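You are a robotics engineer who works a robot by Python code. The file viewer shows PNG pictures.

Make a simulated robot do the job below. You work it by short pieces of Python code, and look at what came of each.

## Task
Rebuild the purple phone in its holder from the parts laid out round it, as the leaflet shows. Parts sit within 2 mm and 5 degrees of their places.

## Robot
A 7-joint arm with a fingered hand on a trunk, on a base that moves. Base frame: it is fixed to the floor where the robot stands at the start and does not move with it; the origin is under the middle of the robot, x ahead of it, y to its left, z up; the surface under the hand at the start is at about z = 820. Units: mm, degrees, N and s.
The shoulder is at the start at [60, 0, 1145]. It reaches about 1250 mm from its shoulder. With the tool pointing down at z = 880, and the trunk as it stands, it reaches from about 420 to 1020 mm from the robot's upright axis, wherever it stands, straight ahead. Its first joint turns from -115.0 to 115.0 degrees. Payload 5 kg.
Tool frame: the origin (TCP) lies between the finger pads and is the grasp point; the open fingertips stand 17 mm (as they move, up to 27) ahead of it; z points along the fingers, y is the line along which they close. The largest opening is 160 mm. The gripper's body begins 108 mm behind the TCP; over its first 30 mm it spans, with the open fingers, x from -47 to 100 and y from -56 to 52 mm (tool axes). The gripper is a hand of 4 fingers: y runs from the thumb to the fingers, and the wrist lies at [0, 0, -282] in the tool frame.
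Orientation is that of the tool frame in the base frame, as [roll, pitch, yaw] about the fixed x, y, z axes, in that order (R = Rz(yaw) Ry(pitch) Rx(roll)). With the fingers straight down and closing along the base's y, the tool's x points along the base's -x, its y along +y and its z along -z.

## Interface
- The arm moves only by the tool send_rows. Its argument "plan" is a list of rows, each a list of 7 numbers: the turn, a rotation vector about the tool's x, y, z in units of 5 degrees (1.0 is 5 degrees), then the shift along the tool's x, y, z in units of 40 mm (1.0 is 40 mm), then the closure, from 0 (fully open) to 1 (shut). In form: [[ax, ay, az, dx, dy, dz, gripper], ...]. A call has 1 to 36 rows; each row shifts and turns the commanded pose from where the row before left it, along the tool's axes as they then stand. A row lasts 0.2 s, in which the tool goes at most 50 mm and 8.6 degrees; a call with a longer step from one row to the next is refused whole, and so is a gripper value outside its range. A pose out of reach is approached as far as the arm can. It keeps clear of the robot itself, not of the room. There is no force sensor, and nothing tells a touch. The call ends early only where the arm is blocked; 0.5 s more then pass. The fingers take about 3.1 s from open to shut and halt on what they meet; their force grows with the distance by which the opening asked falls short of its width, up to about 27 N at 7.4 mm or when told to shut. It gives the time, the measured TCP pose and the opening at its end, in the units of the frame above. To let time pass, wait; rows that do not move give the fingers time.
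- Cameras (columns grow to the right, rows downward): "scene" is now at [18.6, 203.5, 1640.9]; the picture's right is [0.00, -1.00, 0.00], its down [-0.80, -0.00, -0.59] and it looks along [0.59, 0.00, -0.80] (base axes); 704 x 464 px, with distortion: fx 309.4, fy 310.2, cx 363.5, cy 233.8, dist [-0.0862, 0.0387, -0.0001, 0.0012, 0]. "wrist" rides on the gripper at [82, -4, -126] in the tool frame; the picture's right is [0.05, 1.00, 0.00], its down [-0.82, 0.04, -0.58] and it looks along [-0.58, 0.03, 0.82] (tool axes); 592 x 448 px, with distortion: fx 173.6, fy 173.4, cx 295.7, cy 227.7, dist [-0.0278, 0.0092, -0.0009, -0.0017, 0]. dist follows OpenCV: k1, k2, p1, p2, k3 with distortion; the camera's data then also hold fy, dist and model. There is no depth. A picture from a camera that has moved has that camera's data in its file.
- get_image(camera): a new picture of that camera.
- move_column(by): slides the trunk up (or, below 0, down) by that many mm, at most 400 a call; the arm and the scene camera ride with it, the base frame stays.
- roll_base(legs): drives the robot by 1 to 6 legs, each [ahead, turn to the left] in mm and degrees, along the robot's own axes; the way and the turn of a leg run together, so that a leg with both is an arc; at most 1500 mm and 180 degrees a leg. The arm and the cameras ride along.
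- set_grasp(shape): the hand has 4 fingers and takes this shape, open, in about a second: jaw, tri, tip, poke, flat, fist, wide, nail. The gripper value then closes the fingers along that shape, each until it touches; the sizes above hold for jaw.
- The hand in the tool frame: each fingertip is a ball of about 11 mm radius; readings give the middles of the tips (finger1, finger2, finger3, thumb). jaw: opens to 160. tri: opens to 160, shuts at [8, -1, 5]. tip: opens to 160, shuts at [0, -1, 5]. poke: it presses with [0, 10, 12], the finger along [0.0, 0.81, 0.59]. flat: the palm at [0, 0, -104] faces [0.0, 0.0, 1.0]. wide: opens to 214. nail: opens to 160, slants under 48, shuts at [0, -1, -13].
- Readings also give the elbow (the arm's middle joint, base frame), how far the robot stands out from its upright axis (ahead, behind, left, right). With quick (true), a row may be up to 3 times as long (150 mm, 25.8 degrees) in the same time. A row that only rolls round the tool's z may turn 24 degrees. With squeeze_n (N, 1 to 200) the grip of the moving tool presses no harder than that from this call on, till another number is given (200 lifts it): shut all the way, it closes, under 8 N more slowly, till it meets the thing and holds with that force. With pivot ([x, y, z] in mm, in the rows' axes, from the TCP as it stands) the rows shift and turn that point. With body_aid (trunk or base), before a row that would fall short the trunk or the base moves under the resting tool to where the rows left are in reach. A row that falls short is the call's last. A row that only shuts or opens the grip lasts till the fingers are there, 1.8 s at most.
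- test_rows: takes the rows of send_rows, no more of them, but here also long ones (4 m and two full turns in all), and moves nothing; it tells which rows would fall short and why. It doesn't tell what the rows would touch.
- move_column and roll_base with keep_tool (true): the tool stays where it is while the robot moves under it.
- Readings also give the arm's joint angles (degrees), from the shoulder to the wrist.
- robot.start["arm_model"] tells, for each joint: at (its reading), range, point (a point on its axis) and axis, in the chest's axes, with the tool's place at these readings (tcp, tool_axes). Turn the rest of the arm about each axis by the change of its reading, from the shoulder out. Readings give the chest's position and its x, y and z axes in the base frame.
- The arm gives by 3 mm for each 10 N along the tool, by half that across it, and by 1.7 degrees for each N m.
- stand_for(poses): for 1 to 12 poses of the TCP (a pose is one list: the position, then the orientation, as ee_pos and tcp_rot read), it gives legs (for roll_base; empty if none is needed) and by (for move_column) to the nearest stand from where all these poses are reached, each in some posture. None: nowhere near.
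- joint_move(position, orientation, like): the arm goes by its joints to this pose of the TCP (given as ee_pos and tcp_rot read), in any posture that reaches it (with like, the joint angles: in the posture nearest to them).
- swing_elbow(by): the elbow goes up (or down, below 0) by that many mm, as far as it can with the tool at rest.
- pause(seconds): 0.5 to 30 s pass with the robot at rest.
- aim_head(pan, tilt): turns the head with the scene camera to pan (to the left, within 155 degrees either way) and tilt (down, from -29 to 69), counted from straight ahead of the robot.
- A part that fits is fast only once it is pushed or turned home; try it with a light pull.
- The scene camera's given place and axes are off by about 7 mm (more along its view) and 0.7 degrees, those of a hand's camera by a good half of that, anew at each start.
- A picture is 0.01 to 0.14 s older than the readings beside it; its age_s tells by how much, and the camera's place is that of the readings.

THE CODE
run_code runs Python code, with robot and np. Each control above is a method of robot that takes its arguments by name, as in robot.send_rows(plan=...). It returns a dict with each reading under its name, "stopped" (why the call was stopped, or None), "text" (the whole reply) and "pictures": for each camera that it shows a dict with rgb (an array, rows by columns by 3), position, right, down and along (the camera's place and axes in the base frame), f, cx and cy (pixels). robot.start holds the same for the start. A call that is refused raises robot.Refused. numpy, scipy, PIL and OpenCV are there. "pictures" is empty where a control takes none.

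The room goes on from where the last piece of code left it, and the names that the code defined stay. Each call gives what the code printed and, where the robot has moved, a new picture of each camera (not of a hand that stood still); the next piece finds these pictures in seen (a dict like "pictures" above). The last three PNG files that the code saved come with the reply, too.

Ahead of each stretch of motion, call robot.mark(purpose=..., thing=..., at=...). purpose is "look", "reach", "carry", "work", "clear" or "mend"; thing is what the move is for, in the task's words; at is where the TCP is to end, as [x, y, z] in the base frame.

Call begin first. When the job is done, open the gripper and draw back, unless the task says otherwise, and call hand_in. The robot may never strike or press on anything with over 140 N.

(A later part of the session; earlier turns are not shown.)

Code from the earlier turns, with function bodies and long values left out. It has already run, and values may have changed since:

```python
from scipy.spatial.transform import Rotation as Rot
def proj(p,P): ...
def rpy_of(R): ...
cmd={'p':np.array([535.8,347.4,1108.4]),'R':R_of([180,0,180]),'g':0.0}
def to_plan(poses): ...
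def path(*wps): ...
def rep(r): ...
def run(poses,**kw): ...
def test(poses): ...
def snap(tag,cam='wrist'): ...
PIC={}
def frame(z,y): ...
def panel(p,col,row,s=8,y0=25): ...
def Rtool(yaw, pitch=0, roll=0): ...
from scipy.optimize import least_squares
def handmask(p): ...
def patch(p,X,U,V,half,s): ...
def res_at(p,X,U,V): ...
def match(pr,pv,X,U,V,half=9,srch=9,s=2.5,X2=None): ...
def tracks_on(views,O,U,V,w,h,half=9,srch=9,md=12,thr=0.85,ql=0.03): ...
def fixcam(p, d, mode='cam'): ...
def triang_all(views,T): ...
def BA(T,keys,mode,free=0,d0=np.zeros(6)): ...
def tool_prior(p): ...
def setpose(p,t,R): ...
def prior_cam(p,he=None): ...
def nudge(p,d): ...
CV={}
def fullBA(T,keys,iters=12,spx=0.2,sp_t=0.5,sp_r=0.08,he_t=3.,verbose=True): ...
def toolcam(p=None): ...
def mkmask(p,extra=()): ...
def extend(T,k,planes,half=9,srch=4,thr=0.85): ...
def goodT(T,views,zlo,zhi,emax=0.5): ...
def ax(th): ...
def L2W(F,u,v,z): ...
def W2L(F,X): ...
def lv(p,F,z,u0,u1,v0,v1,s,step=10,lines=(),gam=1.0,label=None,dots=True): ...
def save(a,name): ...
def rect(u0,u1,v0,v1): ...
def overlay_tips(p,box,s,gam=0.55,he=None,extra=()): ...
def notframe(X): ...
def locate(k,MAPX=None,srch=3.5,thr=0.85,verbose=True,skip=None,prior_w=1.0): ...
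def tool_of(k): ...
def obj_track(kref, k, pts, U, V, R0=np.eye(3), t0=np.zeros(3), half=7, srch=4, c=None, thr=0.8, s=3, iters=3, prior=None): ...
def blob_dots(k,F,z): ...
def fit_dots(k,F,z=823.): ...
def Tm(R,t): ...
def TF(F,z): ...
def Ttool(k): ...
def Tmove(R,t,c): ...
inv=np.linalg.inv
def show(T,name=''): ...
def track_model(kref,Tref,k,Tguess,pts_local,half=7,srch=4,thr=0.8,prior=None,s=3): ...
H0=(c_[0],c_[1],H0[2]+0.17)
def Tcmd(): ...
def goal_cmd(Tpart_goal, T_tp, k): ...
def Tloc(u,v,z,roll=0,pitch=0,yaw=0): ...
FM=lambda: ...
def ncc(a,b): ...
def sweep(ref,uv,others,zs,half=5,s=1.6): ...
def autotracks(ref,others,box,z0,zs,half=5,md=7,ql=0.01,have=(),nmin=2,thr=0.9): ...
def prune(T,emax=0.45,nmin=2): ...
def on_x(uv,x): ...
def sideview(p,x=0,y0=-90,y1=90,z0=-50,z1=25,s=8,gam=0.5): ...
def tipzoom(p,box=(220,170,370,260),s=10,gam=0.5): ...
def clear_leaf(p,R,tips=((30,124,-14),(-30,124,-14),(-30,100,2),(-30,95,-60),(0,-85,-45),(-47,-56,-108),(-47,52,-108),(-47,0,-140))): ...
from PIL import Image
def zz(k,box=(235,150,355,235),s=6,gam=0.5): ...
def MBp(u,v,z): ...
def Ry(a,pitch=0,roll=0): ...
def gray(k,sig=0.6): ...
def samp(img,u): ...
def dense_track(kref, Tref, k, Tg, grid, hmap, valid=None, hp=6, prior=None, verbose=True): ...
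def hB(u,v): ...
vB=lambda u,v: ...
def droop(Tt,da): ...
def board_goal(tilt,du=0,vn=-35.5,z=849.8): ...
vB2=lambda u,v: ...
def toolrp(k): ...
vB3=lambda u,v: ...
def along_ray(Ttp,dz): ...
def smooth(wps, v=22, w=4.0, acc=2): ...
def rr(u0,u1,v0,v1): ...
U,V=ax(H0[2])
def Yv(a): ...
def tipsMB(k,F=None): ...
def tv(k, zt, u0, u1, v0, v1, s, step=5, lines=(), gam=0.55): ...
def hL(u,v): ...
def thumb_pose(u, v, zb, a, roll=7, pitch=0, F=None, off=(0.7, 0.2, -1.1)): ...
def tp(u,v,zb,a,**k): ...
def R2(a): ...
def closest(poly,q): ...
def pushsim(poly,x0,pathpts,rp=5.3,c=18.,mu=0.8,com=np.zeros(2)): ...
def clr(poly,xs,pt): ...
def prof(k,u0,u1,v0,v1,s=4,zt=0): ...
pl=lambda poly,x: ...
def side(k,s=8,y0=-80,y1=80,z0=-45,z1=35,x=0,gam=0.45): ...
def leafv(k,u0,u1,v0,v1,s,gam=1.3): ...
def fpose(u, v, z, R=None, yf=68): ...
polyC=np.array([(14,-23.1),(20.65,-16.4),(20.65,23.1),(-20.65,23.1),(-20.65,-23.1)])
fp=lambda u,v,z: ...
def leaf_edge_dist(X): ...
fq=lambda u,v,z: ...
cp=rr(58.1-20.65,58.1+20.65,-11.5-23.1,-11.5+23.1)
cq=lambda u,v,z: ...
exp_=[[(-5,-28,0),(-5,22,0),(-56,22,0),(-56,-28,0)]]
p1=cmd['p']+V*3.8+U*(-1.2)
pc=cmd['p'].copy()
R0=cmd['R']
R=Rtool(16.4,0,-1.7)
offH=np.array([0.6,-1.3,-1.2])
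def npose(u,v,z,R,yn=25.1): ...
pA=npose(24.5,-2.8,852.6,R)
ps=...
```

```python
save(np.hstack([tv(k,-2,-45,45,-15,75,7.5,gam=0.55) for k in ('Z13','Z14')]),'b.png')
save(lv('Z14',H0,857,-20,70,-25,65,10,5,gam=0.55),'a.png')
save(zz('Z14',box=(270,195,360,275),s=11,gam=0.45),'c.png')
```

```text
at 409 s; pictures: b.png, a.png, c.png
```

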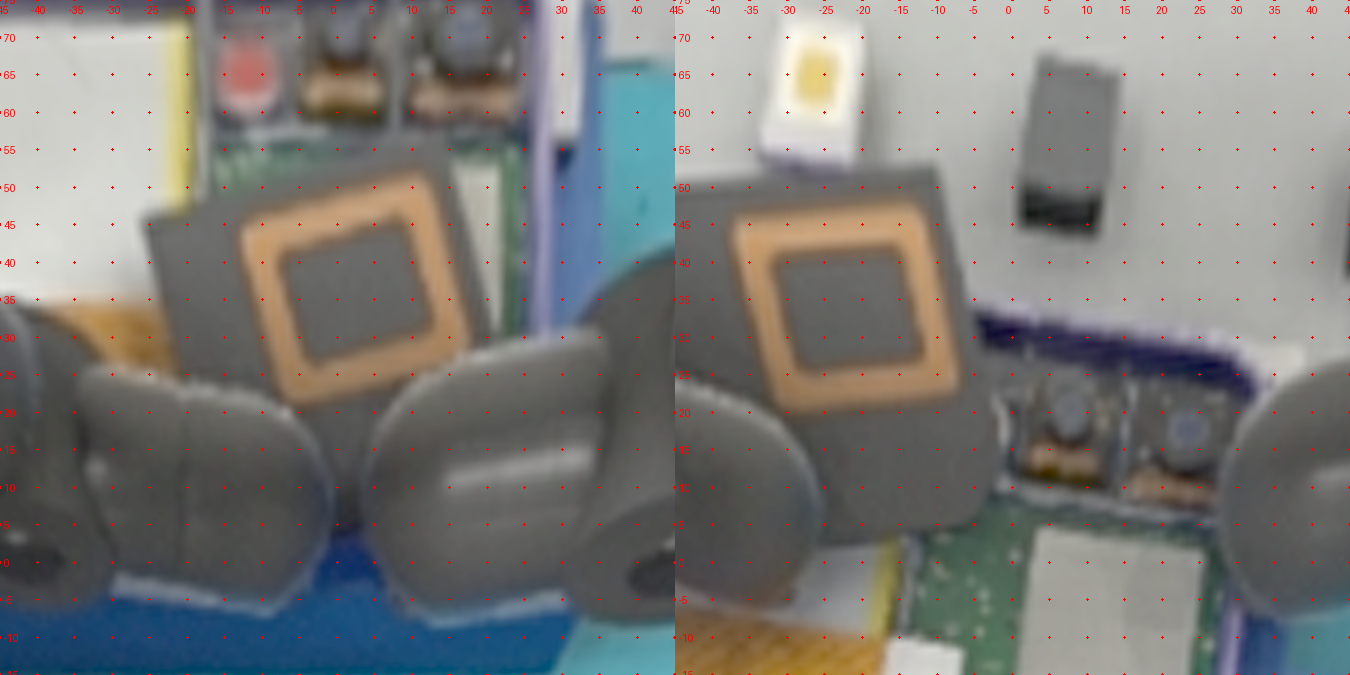

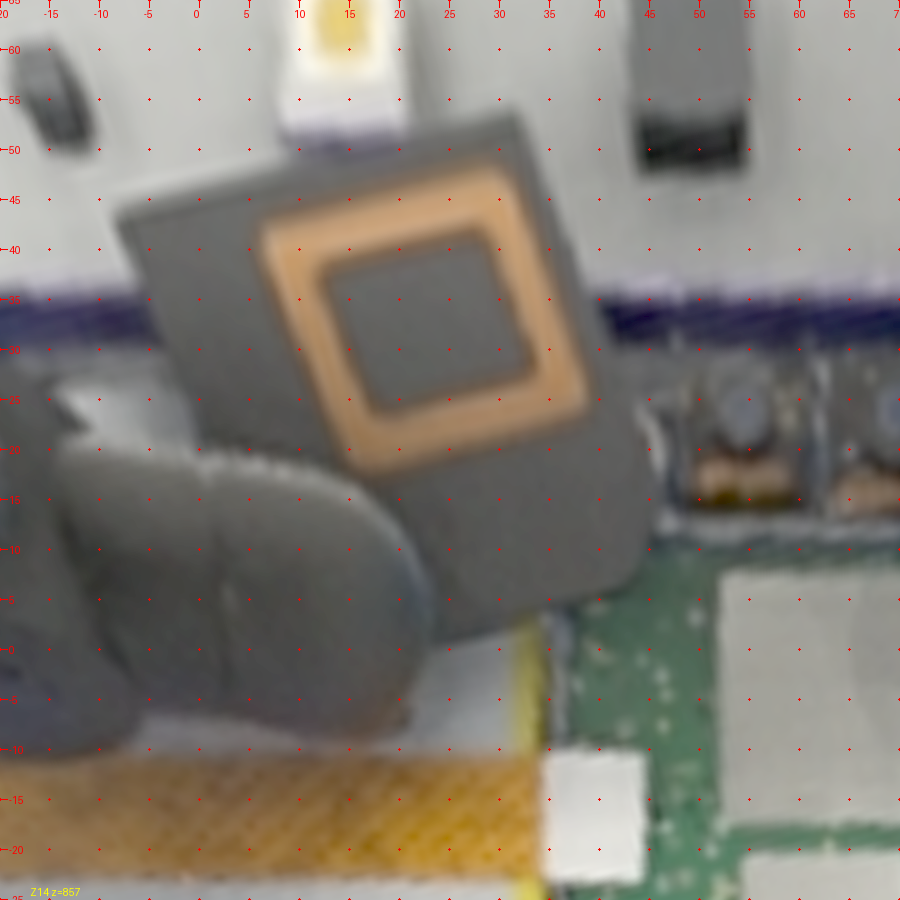

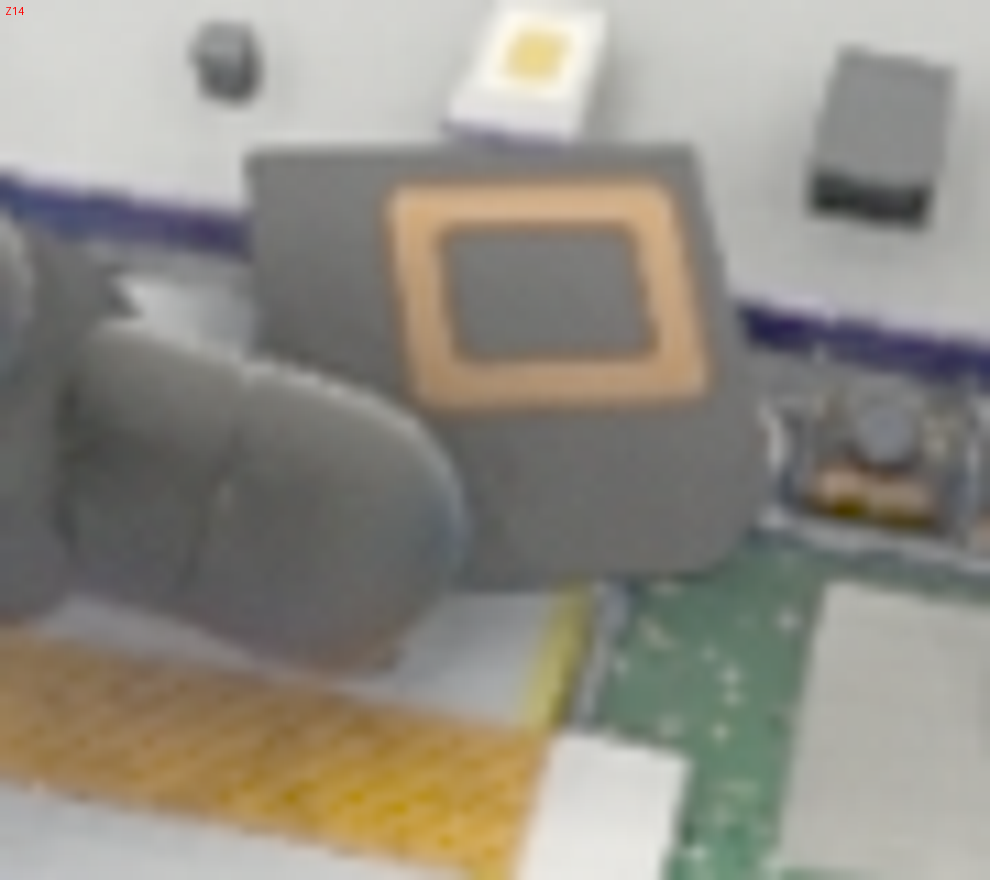

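```python
mC=np.array([(-20.65,23.1),(20.65,23.1),(20.65,-16.4),(14,-23.1),(-8.6,19.4),(17.3,19.4),(17.3,-6.2),(-8.6,-6.2)])
def fitplate(k,z,obs,idx,x0):
    uv=proj(CV[k],np.array([L2W(H0,u,v,z) for u,v in obs]))
    def TT(x):
        R=Rot.from_euler('z',H0[2]+x[3],degrees=True).as_matrix()@Rot.from_euler('xy',x[4:6],degrees=True).as_matrix()
        return L2W(H0,*x[:3]),R
    def f(x):
        p,R=TT(x); return (proj(CV[k],p+(R@np.c_[mC[idx],np.zeros(len(idx))].T).T)-uv).ravel()
    s=least_squares(f,x0); sd=np.sqrt(np.diag(np.linalg.inv(s.jac.T@s.jac)))*0.35
    print(k,'fit',s.x.round(1),'sd',sd.round(1),'rms',np.sqrt((s.fun**2).mean()).round(2)); return TT(s.x)
p,R=fitplate('Z14',857,[(-8.3,43.8),(31.8,54.3),(46.2,14),(42.7,6.5),(5.6,41.8),(30.8,49),(40,24.2),(15.8,16.9)],list(range(8)),[20,25,857,18,0,0])
for q in [(-20.65,-23.1),(14,-23.1),(20.65,23.1),(-20.65,23.1)]:
    X=p+R@np.r_[q,0]; print(q,W2L(H0,X).round(1),(inv(Ttool('Z14'))@np.r_[X,1])[:3].round(1))
```

```text
Z14 fit [ 21.1  26.1 855.9  21.8   5.9   6.8] sd [0.2 0.9 1.1 0.5 1.  0.9] rms 0.32
(-20.65, -23.1) [ 10.4  -2.9 856. ] [-1.2 39.3 -0.4]
(14, -23.1) [ 42.3   9.8 851.9] [-9.4  6.1  4.7]
(20.65, 23.1) [ 31.9  55.2 855.7] [-55.8  10.    0.8]
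(-20.65, 23.1) [ -6.2  39.9 860.7] [-46.   49.7  -5.3]
at 409 s; pictures: none, as the robot has not moved
```

```python
cT=np.array([-1.2,39.3,-0.4]); g=cmd['g']
offH=np.array([0.3,-1.3,-0.5])
def cpose(u,v,z,R,c=None): return L2W(H0,u,v,z)-R@(cT if c is None else c)+offH
R0=cmd['R']; p0=cmd['p'].copy(); R1=Rtool(8.37-14,0,0)
robot.mark(purpose='carry',thing='coil plate',at=[float(x) for x in cpose(37.5,-32,858,R1)])
Rm=Rtool(8.37-2,0,-0.5)
ps=smooth([(p0+[0,0,9]-V*3,R0,g),(cpose(20,-22,871,Rm),Rm,g),(cpose(37,-32,869,R1),R1,g),(cpose(37.5,-32,866,R1),R1,g)],v=7,w=2.2)
run(ps)
snap('Z15'); mkmask(PIC['Z15'],extra=[[(0,42,0),(0,-5,8),(-60,-5,8),(-60,55,0)]]); locate('Z15'); toolrp('Z15'); print(PIC['Z15']['fingertips'],tipsMB('Z15',H0),W2L(H0,tool_of('Z15')[0]))
save(lv('Z15',H0,860,15,100,-55,30,10,5,lines=[cp],gam=0.55),'a.png')
save(np.hstack([tv(k,-2,-55,35,-15,75,7.5,gam=0.55) for k in ('Z14','Z15')]),'b.png')
```

```text
t 412.1 pos [502.2, 197.5, 865.4] rot [-179.9, 0.3, 174.4] err [-0.8  1.4  0.3] [-0.1 -0.3  0. ] open 48.9 stopped None
Z15 n 13 med 0.56 corr [ 0.01 -0.01  0.03  1.68 -0.33 -0.45] sd [0.32 0.29 0.27] tcp [503.59 198.1  865.57] vs cmd [0.6  1.98 0.47] [-0.13 -0.27  0.11]
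Z15 true tcp [503.59 198.1  865.57] y-axis slope -0.10 x-axis slope -0.28
[[29.9, 124.8, -14.9], [-0.2, 36.0, -10.7], [-29.6, 124.7, -15.0], [0.6, -37.5, -13.8]] [array([-53.6, -40.8, 880.1]), array([ 39.9, -32.9, 876.2]), array([-39.2,  16.9, 880.5]), array([111. , -51.3, 879.4])] [ 74.80327969 -41.68348446 865.57391394]
at 412 s; pictures: scene, wrist, a.png, b.png
```

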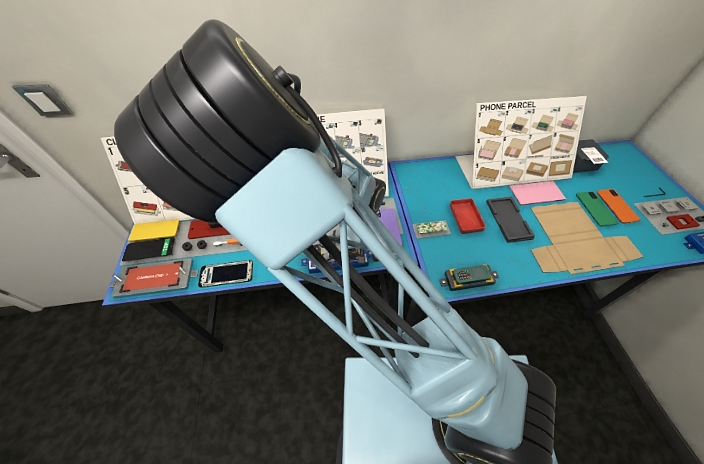

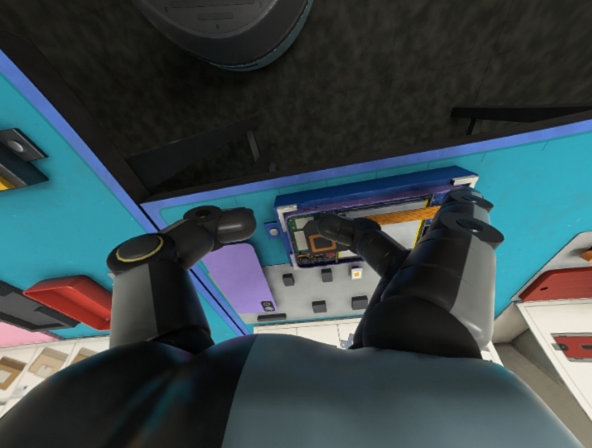

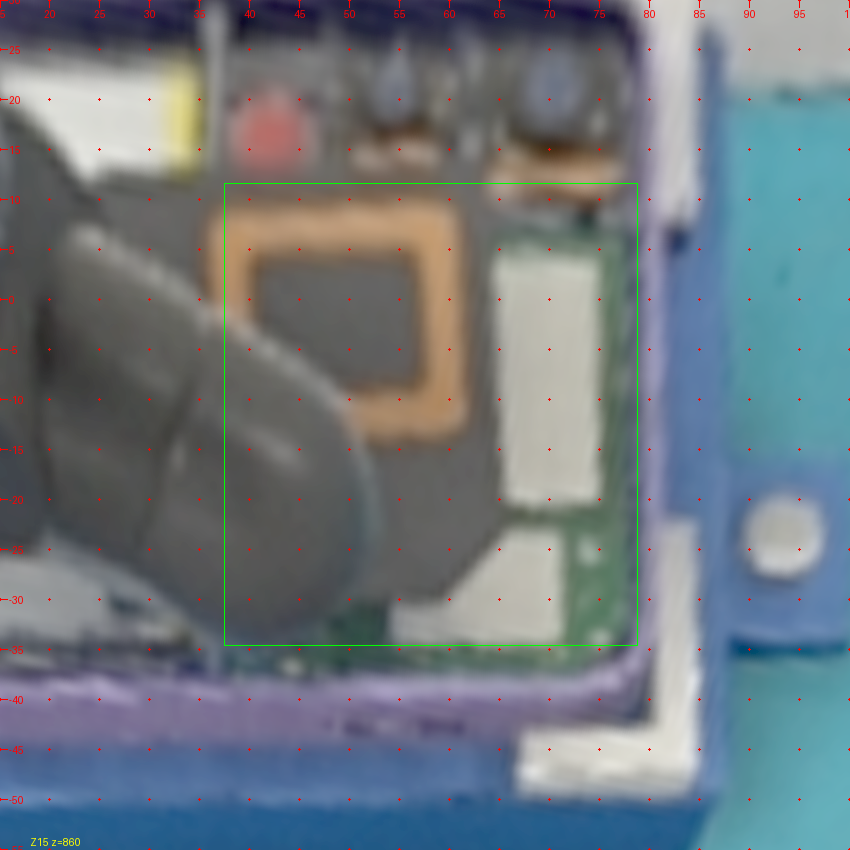

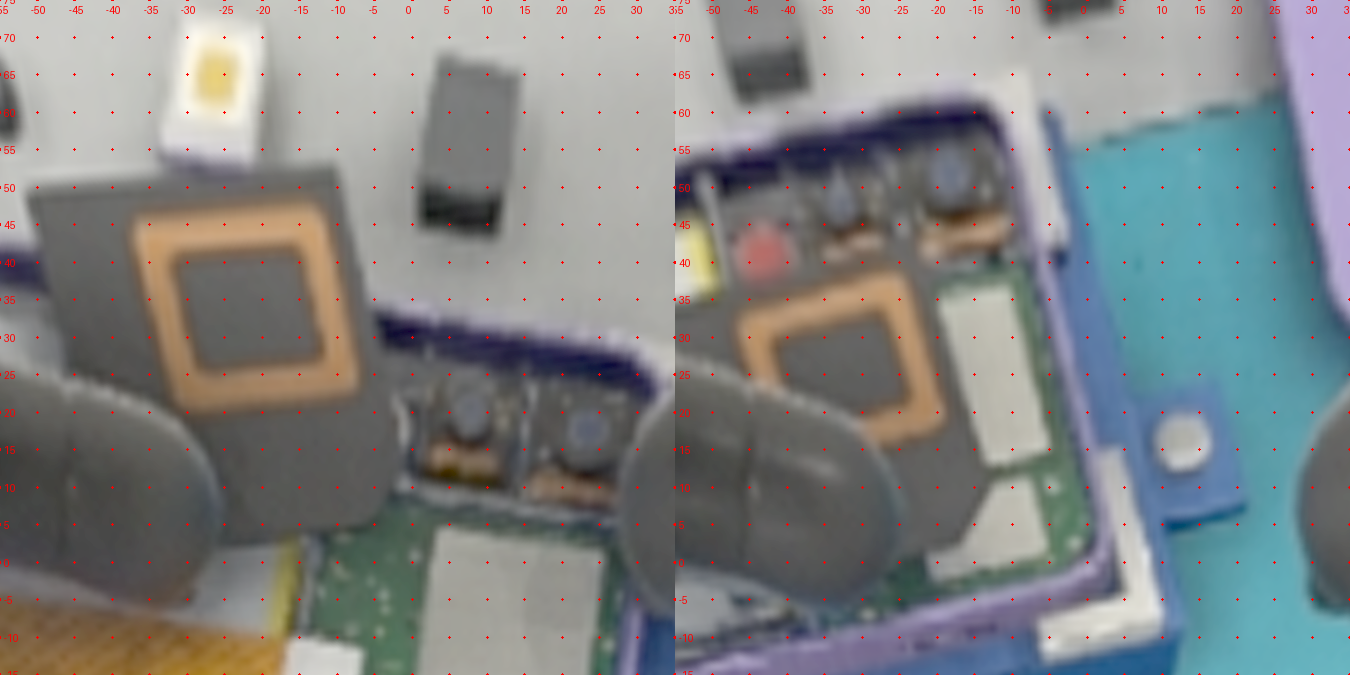

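```python
print(list(PIC)[-8:], 'Z15' in CV)
save(lv('Z15',H0,854,10,100,-50,45,10),'a.png')
save(np.array(Image.fromarray(PIC['Z15']['rgb']).resize((1184,896),Image.BICUBIC)),'b.png')
```

```text
['Z8', 'Z9', 'Z10', 'Z11', 'Z12', 'Z13', 'Z14', 'Z15'] True
at 412 s; pictures: a.png, b.png
```

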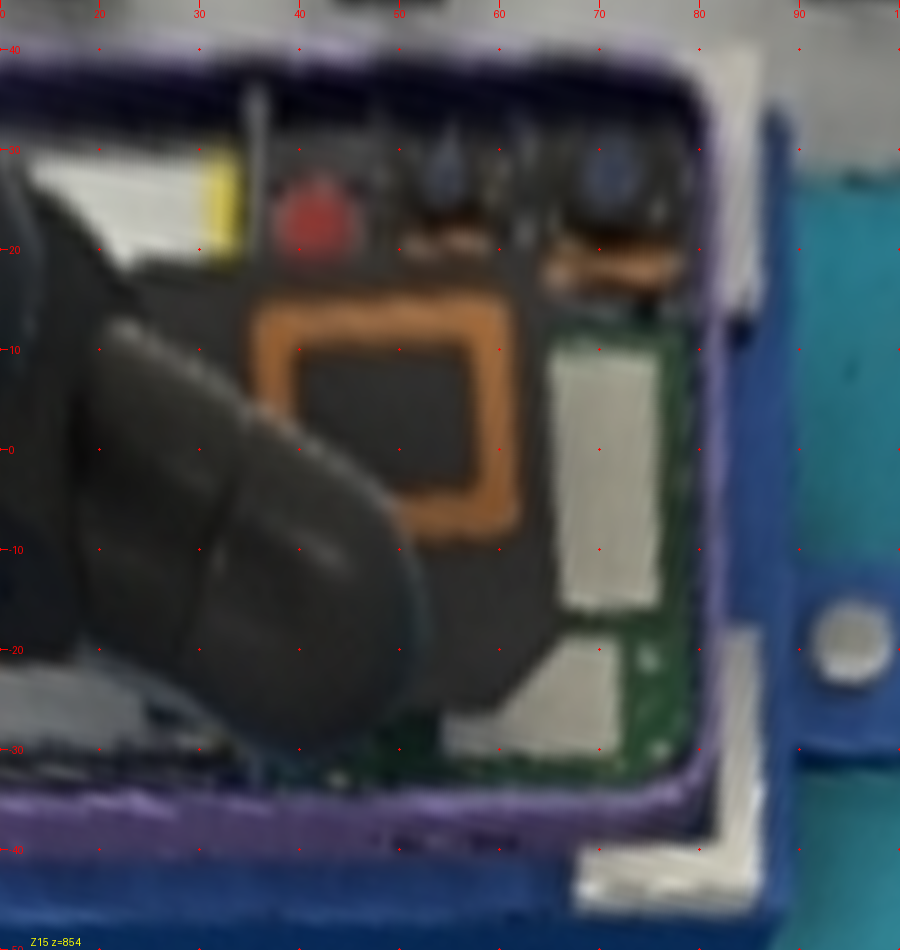

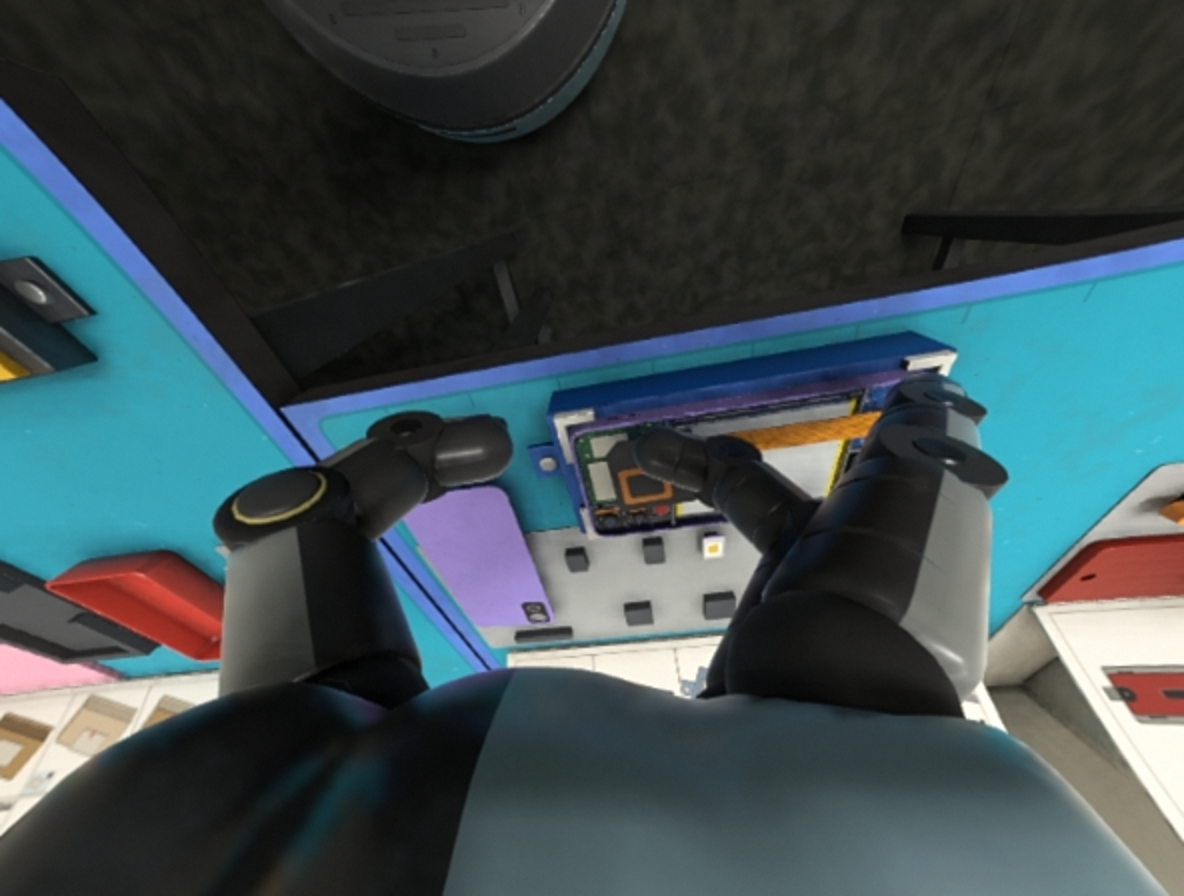

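```python
T=fitplate('Z15',854,[(35.2,14.3),(61.2,15.8),(62.2,-8.7),(59.8,-26.3),(66.1,-18.6),(22.5,18.3)],[4,5,6,3,2,0],[45,-3,854,2,0,0])
x=np.array([44.8,-3.8,2.5])
save(lv('Z15',H0,854,10,90,-45,45,10,gam=0.6,lines=[pl(polyC,x),pl(mC[4:],x)]),'a.png')
snap('S15','scene'); a=PIC['S15']['rgb']; save(np.array(Image.fromarray(a).resize((1408,928),Image.BICUBIC)),'b.png')
```

```text
Z15 fit [ 4.460e+01 -5.700e+00  8.564e+02  2.400e+00 -2.400e+00 -1.000e-01] sd [0.1 1.7 2.2 0.7 1.4 1.2] rms 0.22
at 412 s; pictures: a.png, b.png
```

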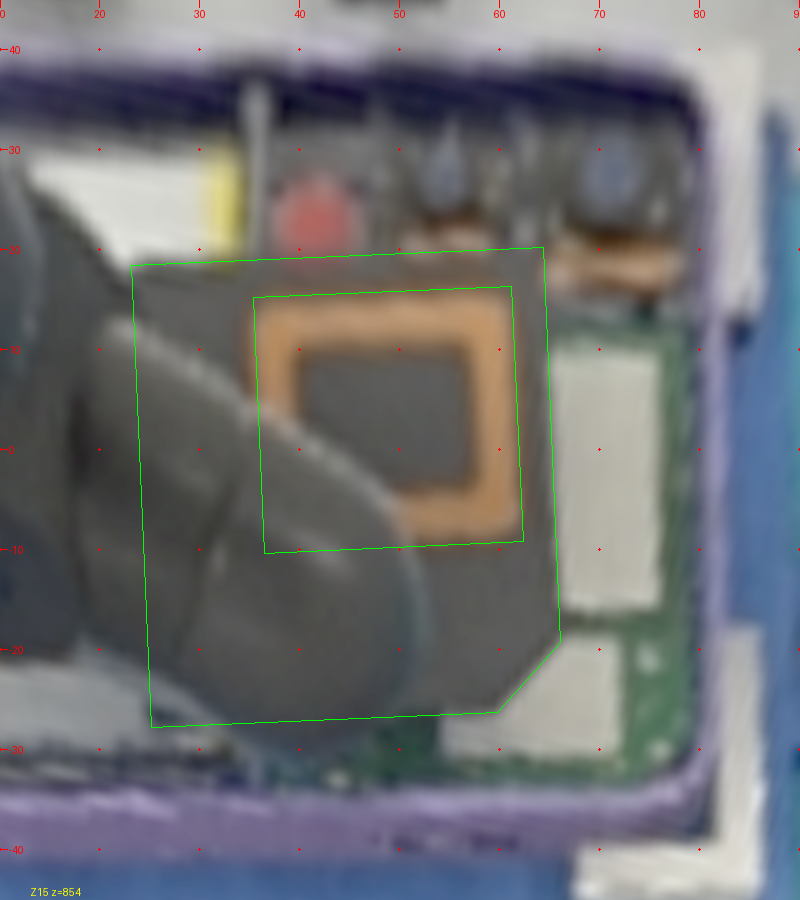

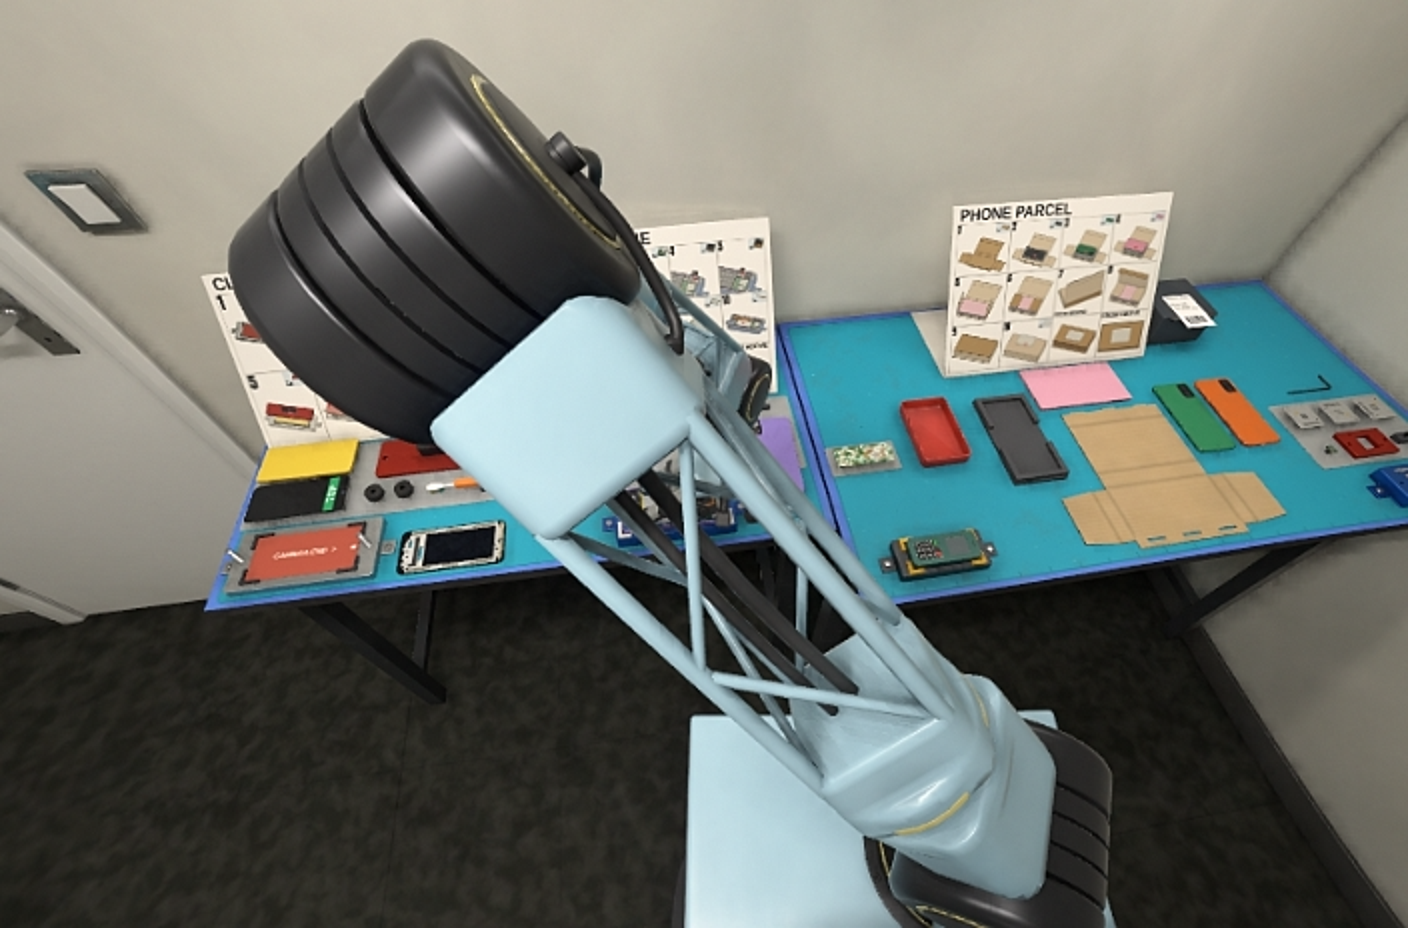

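```python
print(PIC['R5']['fingertips'],PIC['R6']['fingertips'],PIC['W1']['fingertips'])
a=np.hstack([(255*(PIC[k]['rgb']/255.)**0.6).astype(np.uint8) for k in ('R5','W1')]); save(np.array(Image.fromarray(a).resize((1776,672),Image.BICUBIC)),'a.png')
save(np.vstack([side('R6',s=6,y0=-130,y1=130,z0=-50,z1=30),side('Z15',s=6,y0=-130,y1=130,z0=-50,z1=30)]),'b.png')
ks=[k for k in ('Y14','Y15','Y16','Y17','X9','W11') if k in CV]; print(ks)
save(np.vstack([np.hstack([lv(k,H0,852.5,0,90,-45,45,6,gam=0.7) for k in ks[:3]]),np.hstack([lv(k,H0,852.5,0,90,-45,45,6,gam=0.7) for k in ks[-3:]])]),'c.png')
```

```text
[[29.6, 12.0, -34.8], [-0.1, 13.8, -36.5], [-30.5, 12.6, -35.5], [-0.1, 6.0, 3.2]] [[30.0, 116.7, -9.3], [0.2, 88.3, 7.1], [-29.8, 118.8, -10.2], [0.4, -85.5, 7.4]] [[29.7, 124.1, -14.9], [0.1, 89.5, 5.7], [-29.9, 124.7, -15.2], [-0.1, -91.7, 4.6]]
['Y14', 'Y15', 'Y16', 'Y17', 'X9', 'W11']
at 412 s; pictures: a.png, b.png, c.png
```

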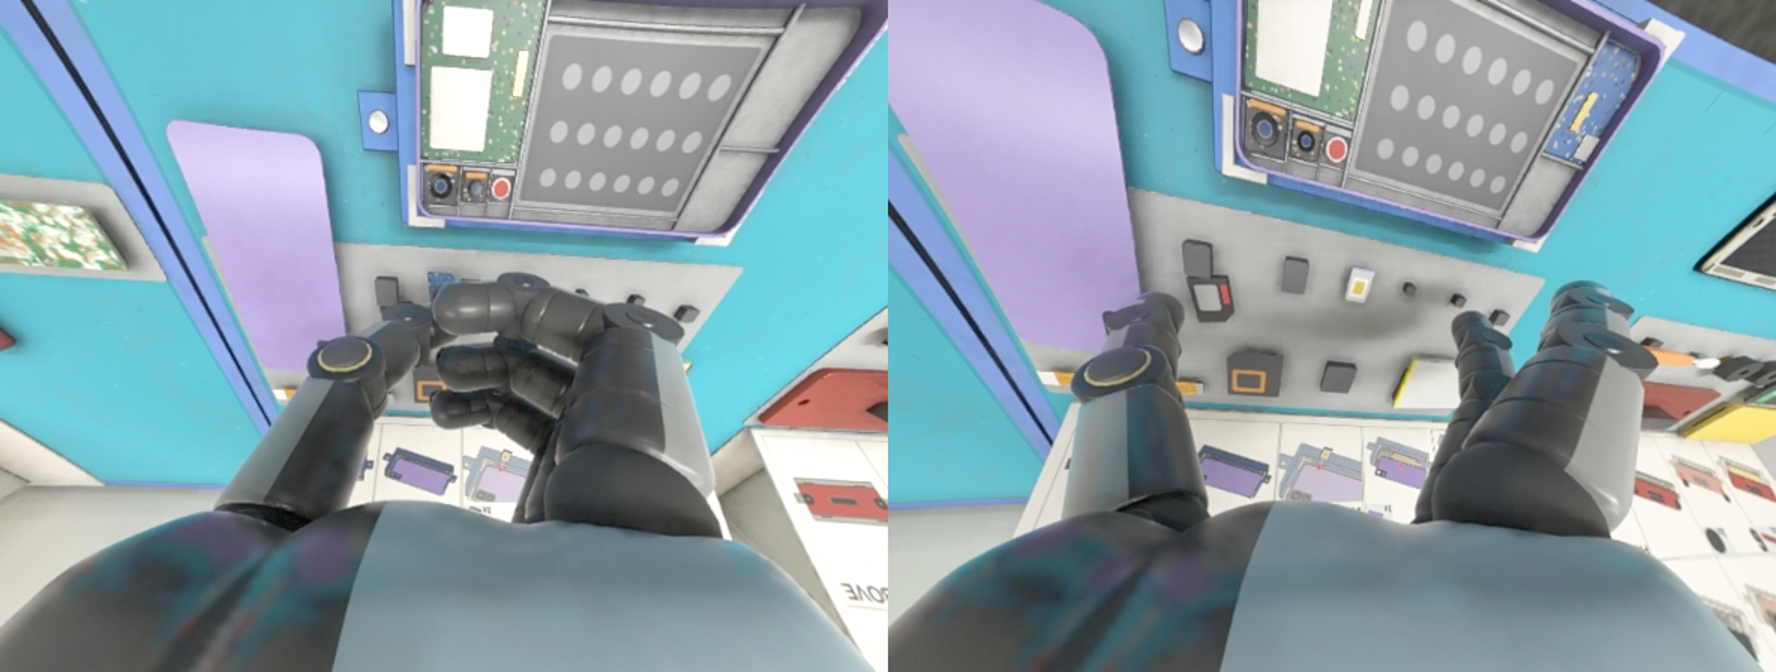

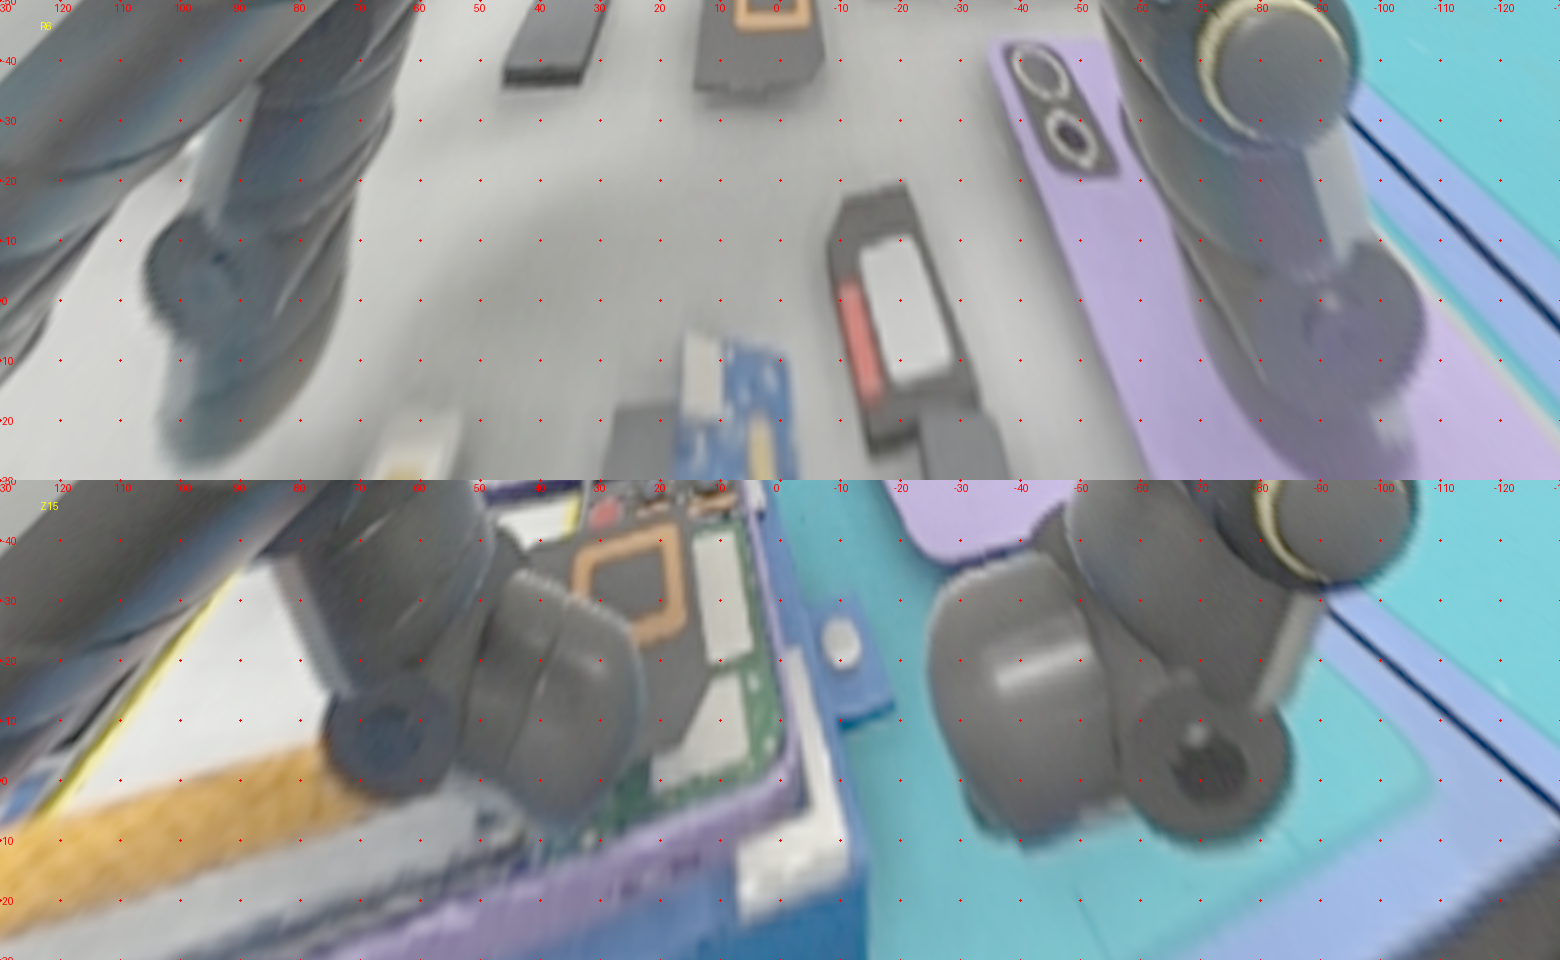

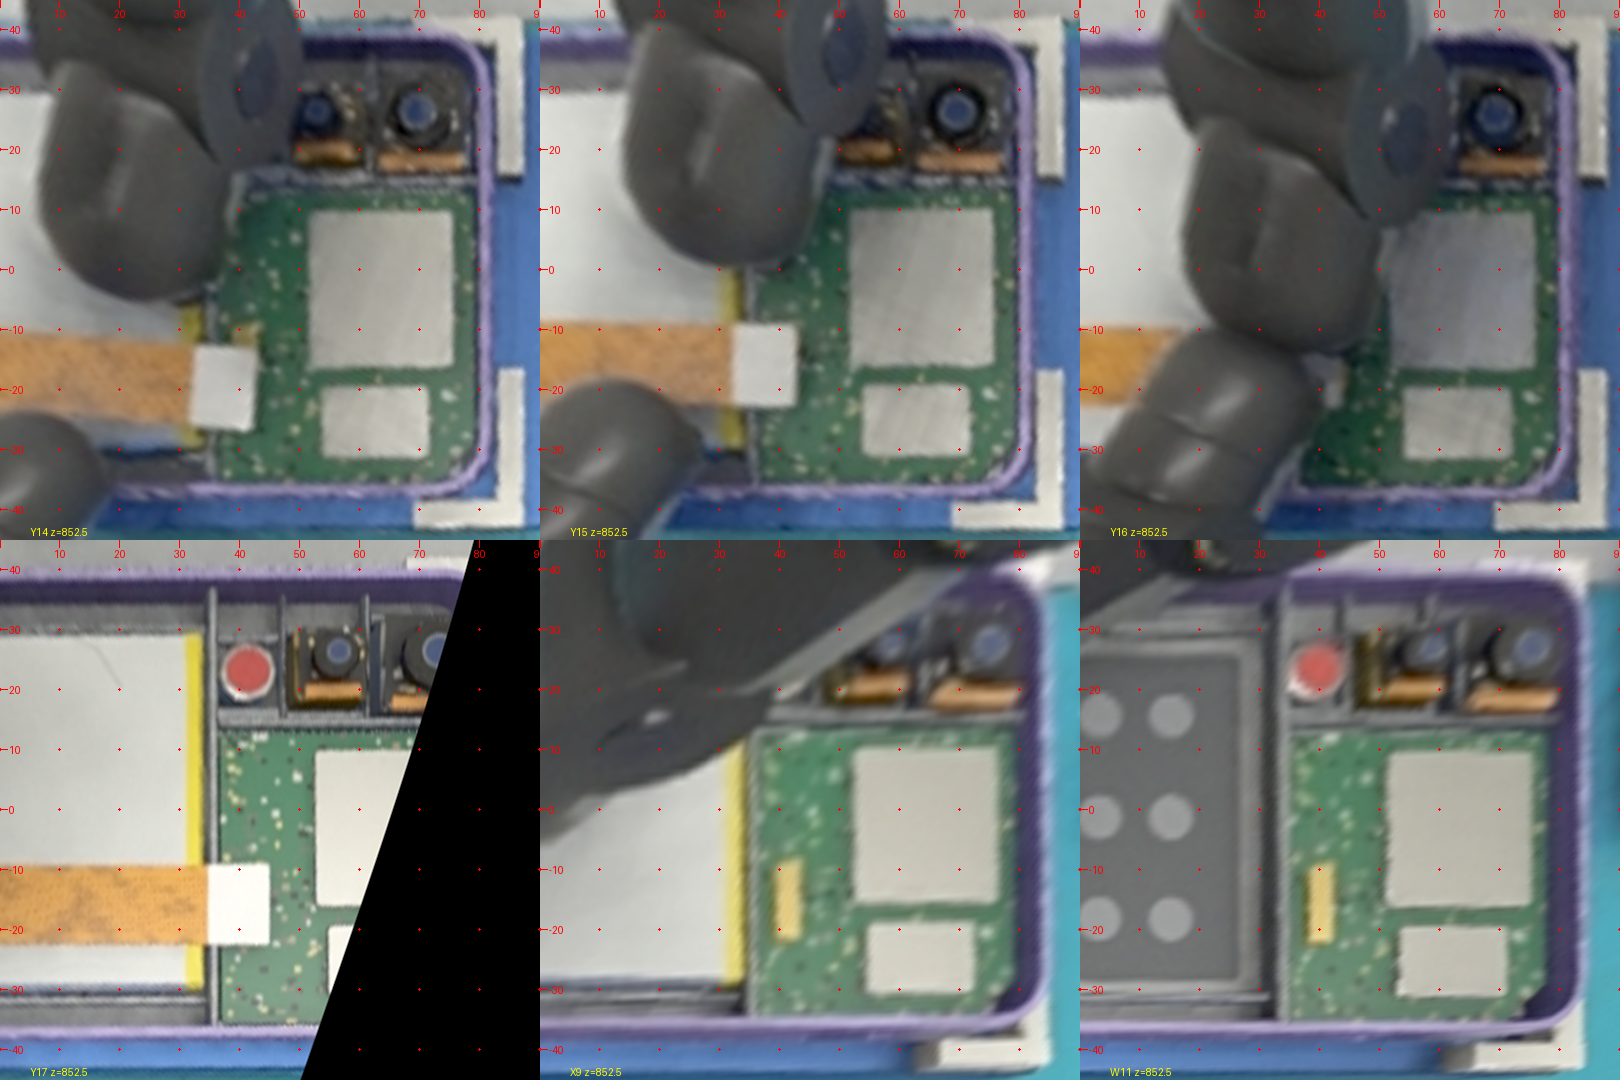

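```python
for k in ('J1','S2','V9','V10','L1','Y1','Y6','E','X1'):
    print(k,PIC[k]['shape'],PIC[k]['opening'],PIC[k]['fingertips'])
save(np.vstack([side(k,s=5,y0=-130,y1=130,z0=-50,z1=35) for k in ('J1','V9','Y6')]),'b.png')
print(tipsMB('Z15',H0), W2L(H0,cmd['p']))
```

```text
J1 nail 56.6 [[29.9, 124.2, -13.7], [-0.3, 35.6, -8.9], [-29.7, 125.8, -15.2], [-0.7, -41.0, -6.5]]
S2 nail 97.1 [[30.0, 124.2, -14.2], [0.8, 60.3, 7.2], [-29.6, 124.6, -14.7], [-0.2, -62.2, 4.2]]
V9 nail 107.0 [[29.7, 124.1, -14.9], [-0.4, 67.8, 5.5], [-29.9, 124.7, -15.2], [0.0, -68.8, 3.8]]
V10 nail 159.4 [[29.7, 124.1, -14.9], [0.1, 89.5, 5.7], [-29.9, 124.7, -15.2], [-0.4, -92.3, 3.9]]
L1 tip 61.5 [[30.0, 121.1, -10.5], [-0.4, 36.5, 6.2], [-30.0, 124.3, -14.1], [0.5, -48.4, 3.9]]
Y1 tip 115.7 [[30.4, 123.7, -13.9], [-0.2, 64.0, 6.9], [-29.5, 124.9, -14.0], [-0.3, -69.1, 5.6]]
Y6 tip 95.2 [[30.4, 118.4, -9.3], [-0.3, 55.9, 5.5], [-29.5, 117.8, -8.8], [-0.5, -62.9, 3.7]]
E jaw 99.0 [[30.6, 58.2, 6.6], [0.6, 57.7, 5.9], [-29.5, 58.4, 6.0], [1.2, -62.1, 5.0]]
X1 jaw 98.3 [[30.4, 59.9, 5.7], [0.5, 59.0, 6.2], [-30.4, 58.6, 5.8], [-0.3, -62.0, 4.3]]
[array([-53.6, -40.8, 880.1]), array([ 39.9, -32.9, 876.2]), array([-39.2,  16.9, 880.5]), array([111. , -51.3, 879.4])] [ 76.67213857 -42.5643153  865.1       ]
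at 412 s; pictures: b.png
```

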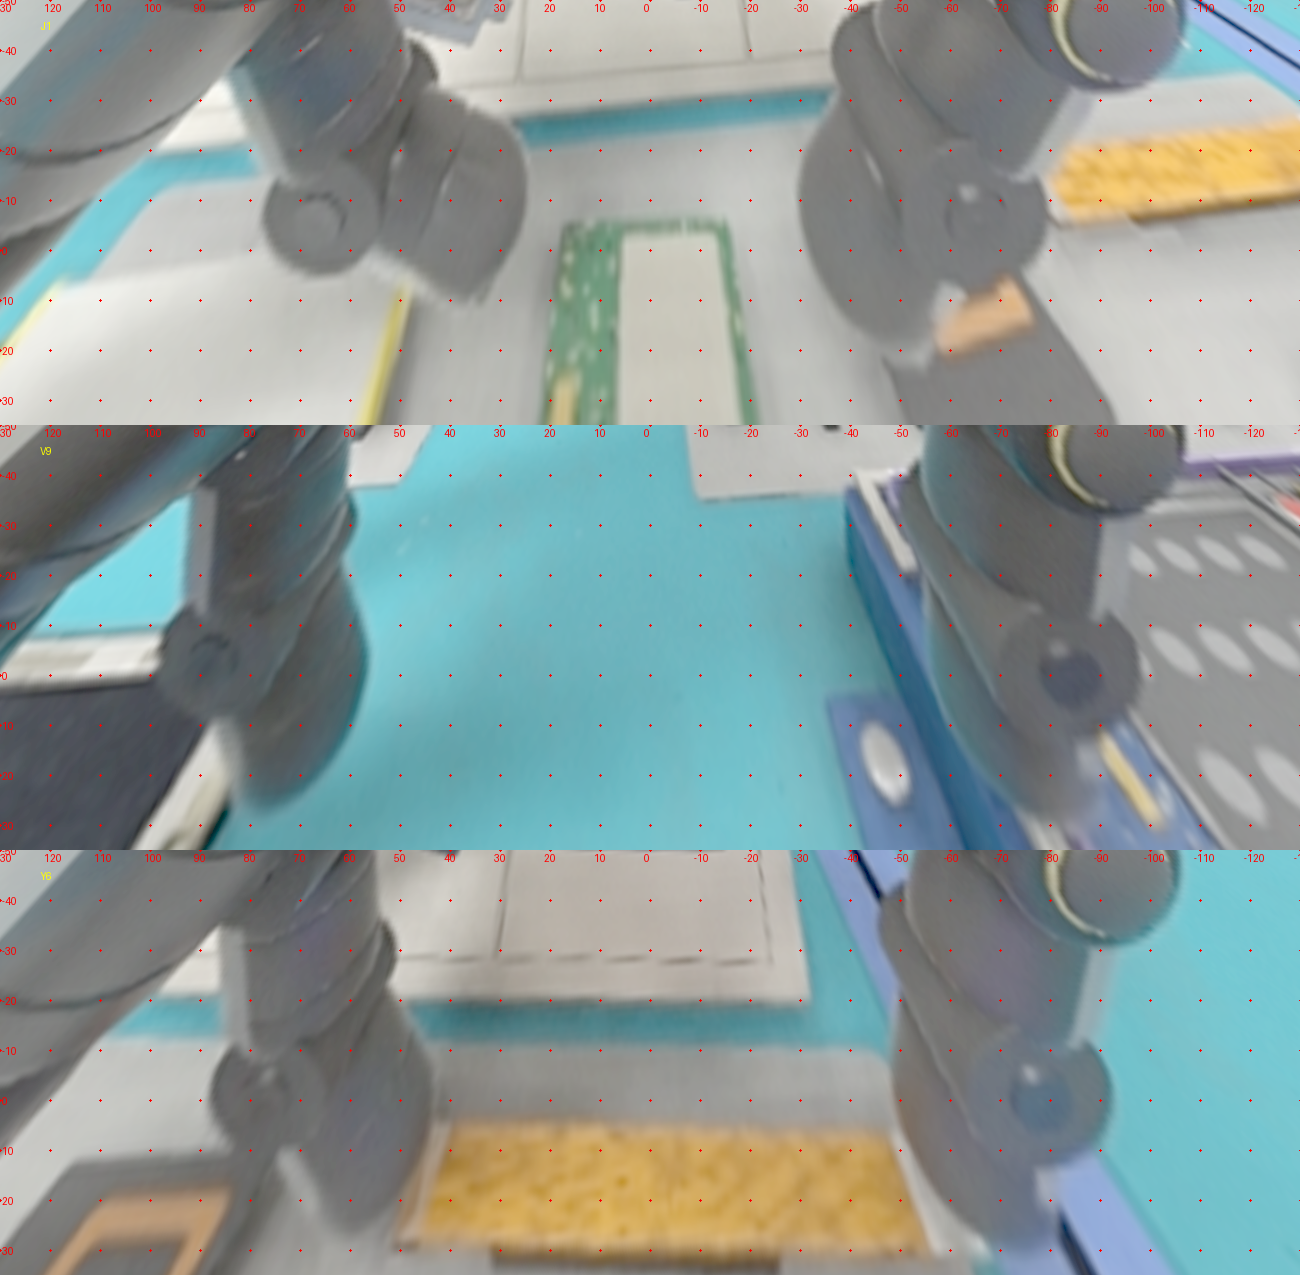

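```python
F2_OPEN=np.array([0.1,89.5,5.7])
def fpose(u,v,zb,R,off=None): return L2W(H0,u,v,zb+11)-R@F2_OPEN+(offH if off is None else off)
Rf=Rtool(-5.6)
pH=fpose(49.7,-4.3,862,Rf); p0=cmd['p'].copy()
print(W2L(H0,pH))
robot.mark(purpose='mend',thing='coil plate',at=pH.round().tolist())
w=[(p0+[2,-2,16],Rf,0.66),(p0*0.6+pH*0.4+[0,0,18],Rf,0.4),(p0*0.1+pH*0.9+[0,0,8],Rf,0.08),(pH+[0,0,2],Rf,0.0),(pH,Rf,0.0)]
ps=smooth(w,v=14); print(len(ps))
r=run(ps+[(pH,Rf,0.0)])
p=snap('Z16'); mkmask(p); locate('Z16'); print(p['opening'],p['fingertips'],tipsMB('Z16',H0))
save(lv('Z16',H0,854,10,90,-45,45,10,gam=0.6,lines=[pl(polyC,x),pl(mC[4:],x)]),'a.png')
```

```text
[137.90675674 -25.70192431 878.2       ]
15
t 415.8 pos [528.4, 138.5, 879.8] rot [-179.9, 0.3, 174.4] err [-0.2  0.5  1.6] [-0.1 -0.3 -0. ] open 129.8 stopped None
Z16 n 19 med 0.17 corr [ 0.    0.06  0.04  0.96  0.95 -0.42] sd [0.27 0.28 0.23] tcp [529.01 140.14 879.28] vs cmd [0.42 2.14 1.08] [-0.12 -0.15  0.09]
129.8 [[29.9, 124.8, -14.9], [0.0, 79.4, 7.6], [-29.6, 124.7, -15.0], [-0.6, -78.8, 3.7]] [array([  7.5, -24.1, 893.9]), array([ 58.8,  -5.9, 871.5]), array([ 21.9,  33.6, 894.1]), array([212.5, -43.3, 875.7])]
at 416 s; pictures: scene, wrist, a.png
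```

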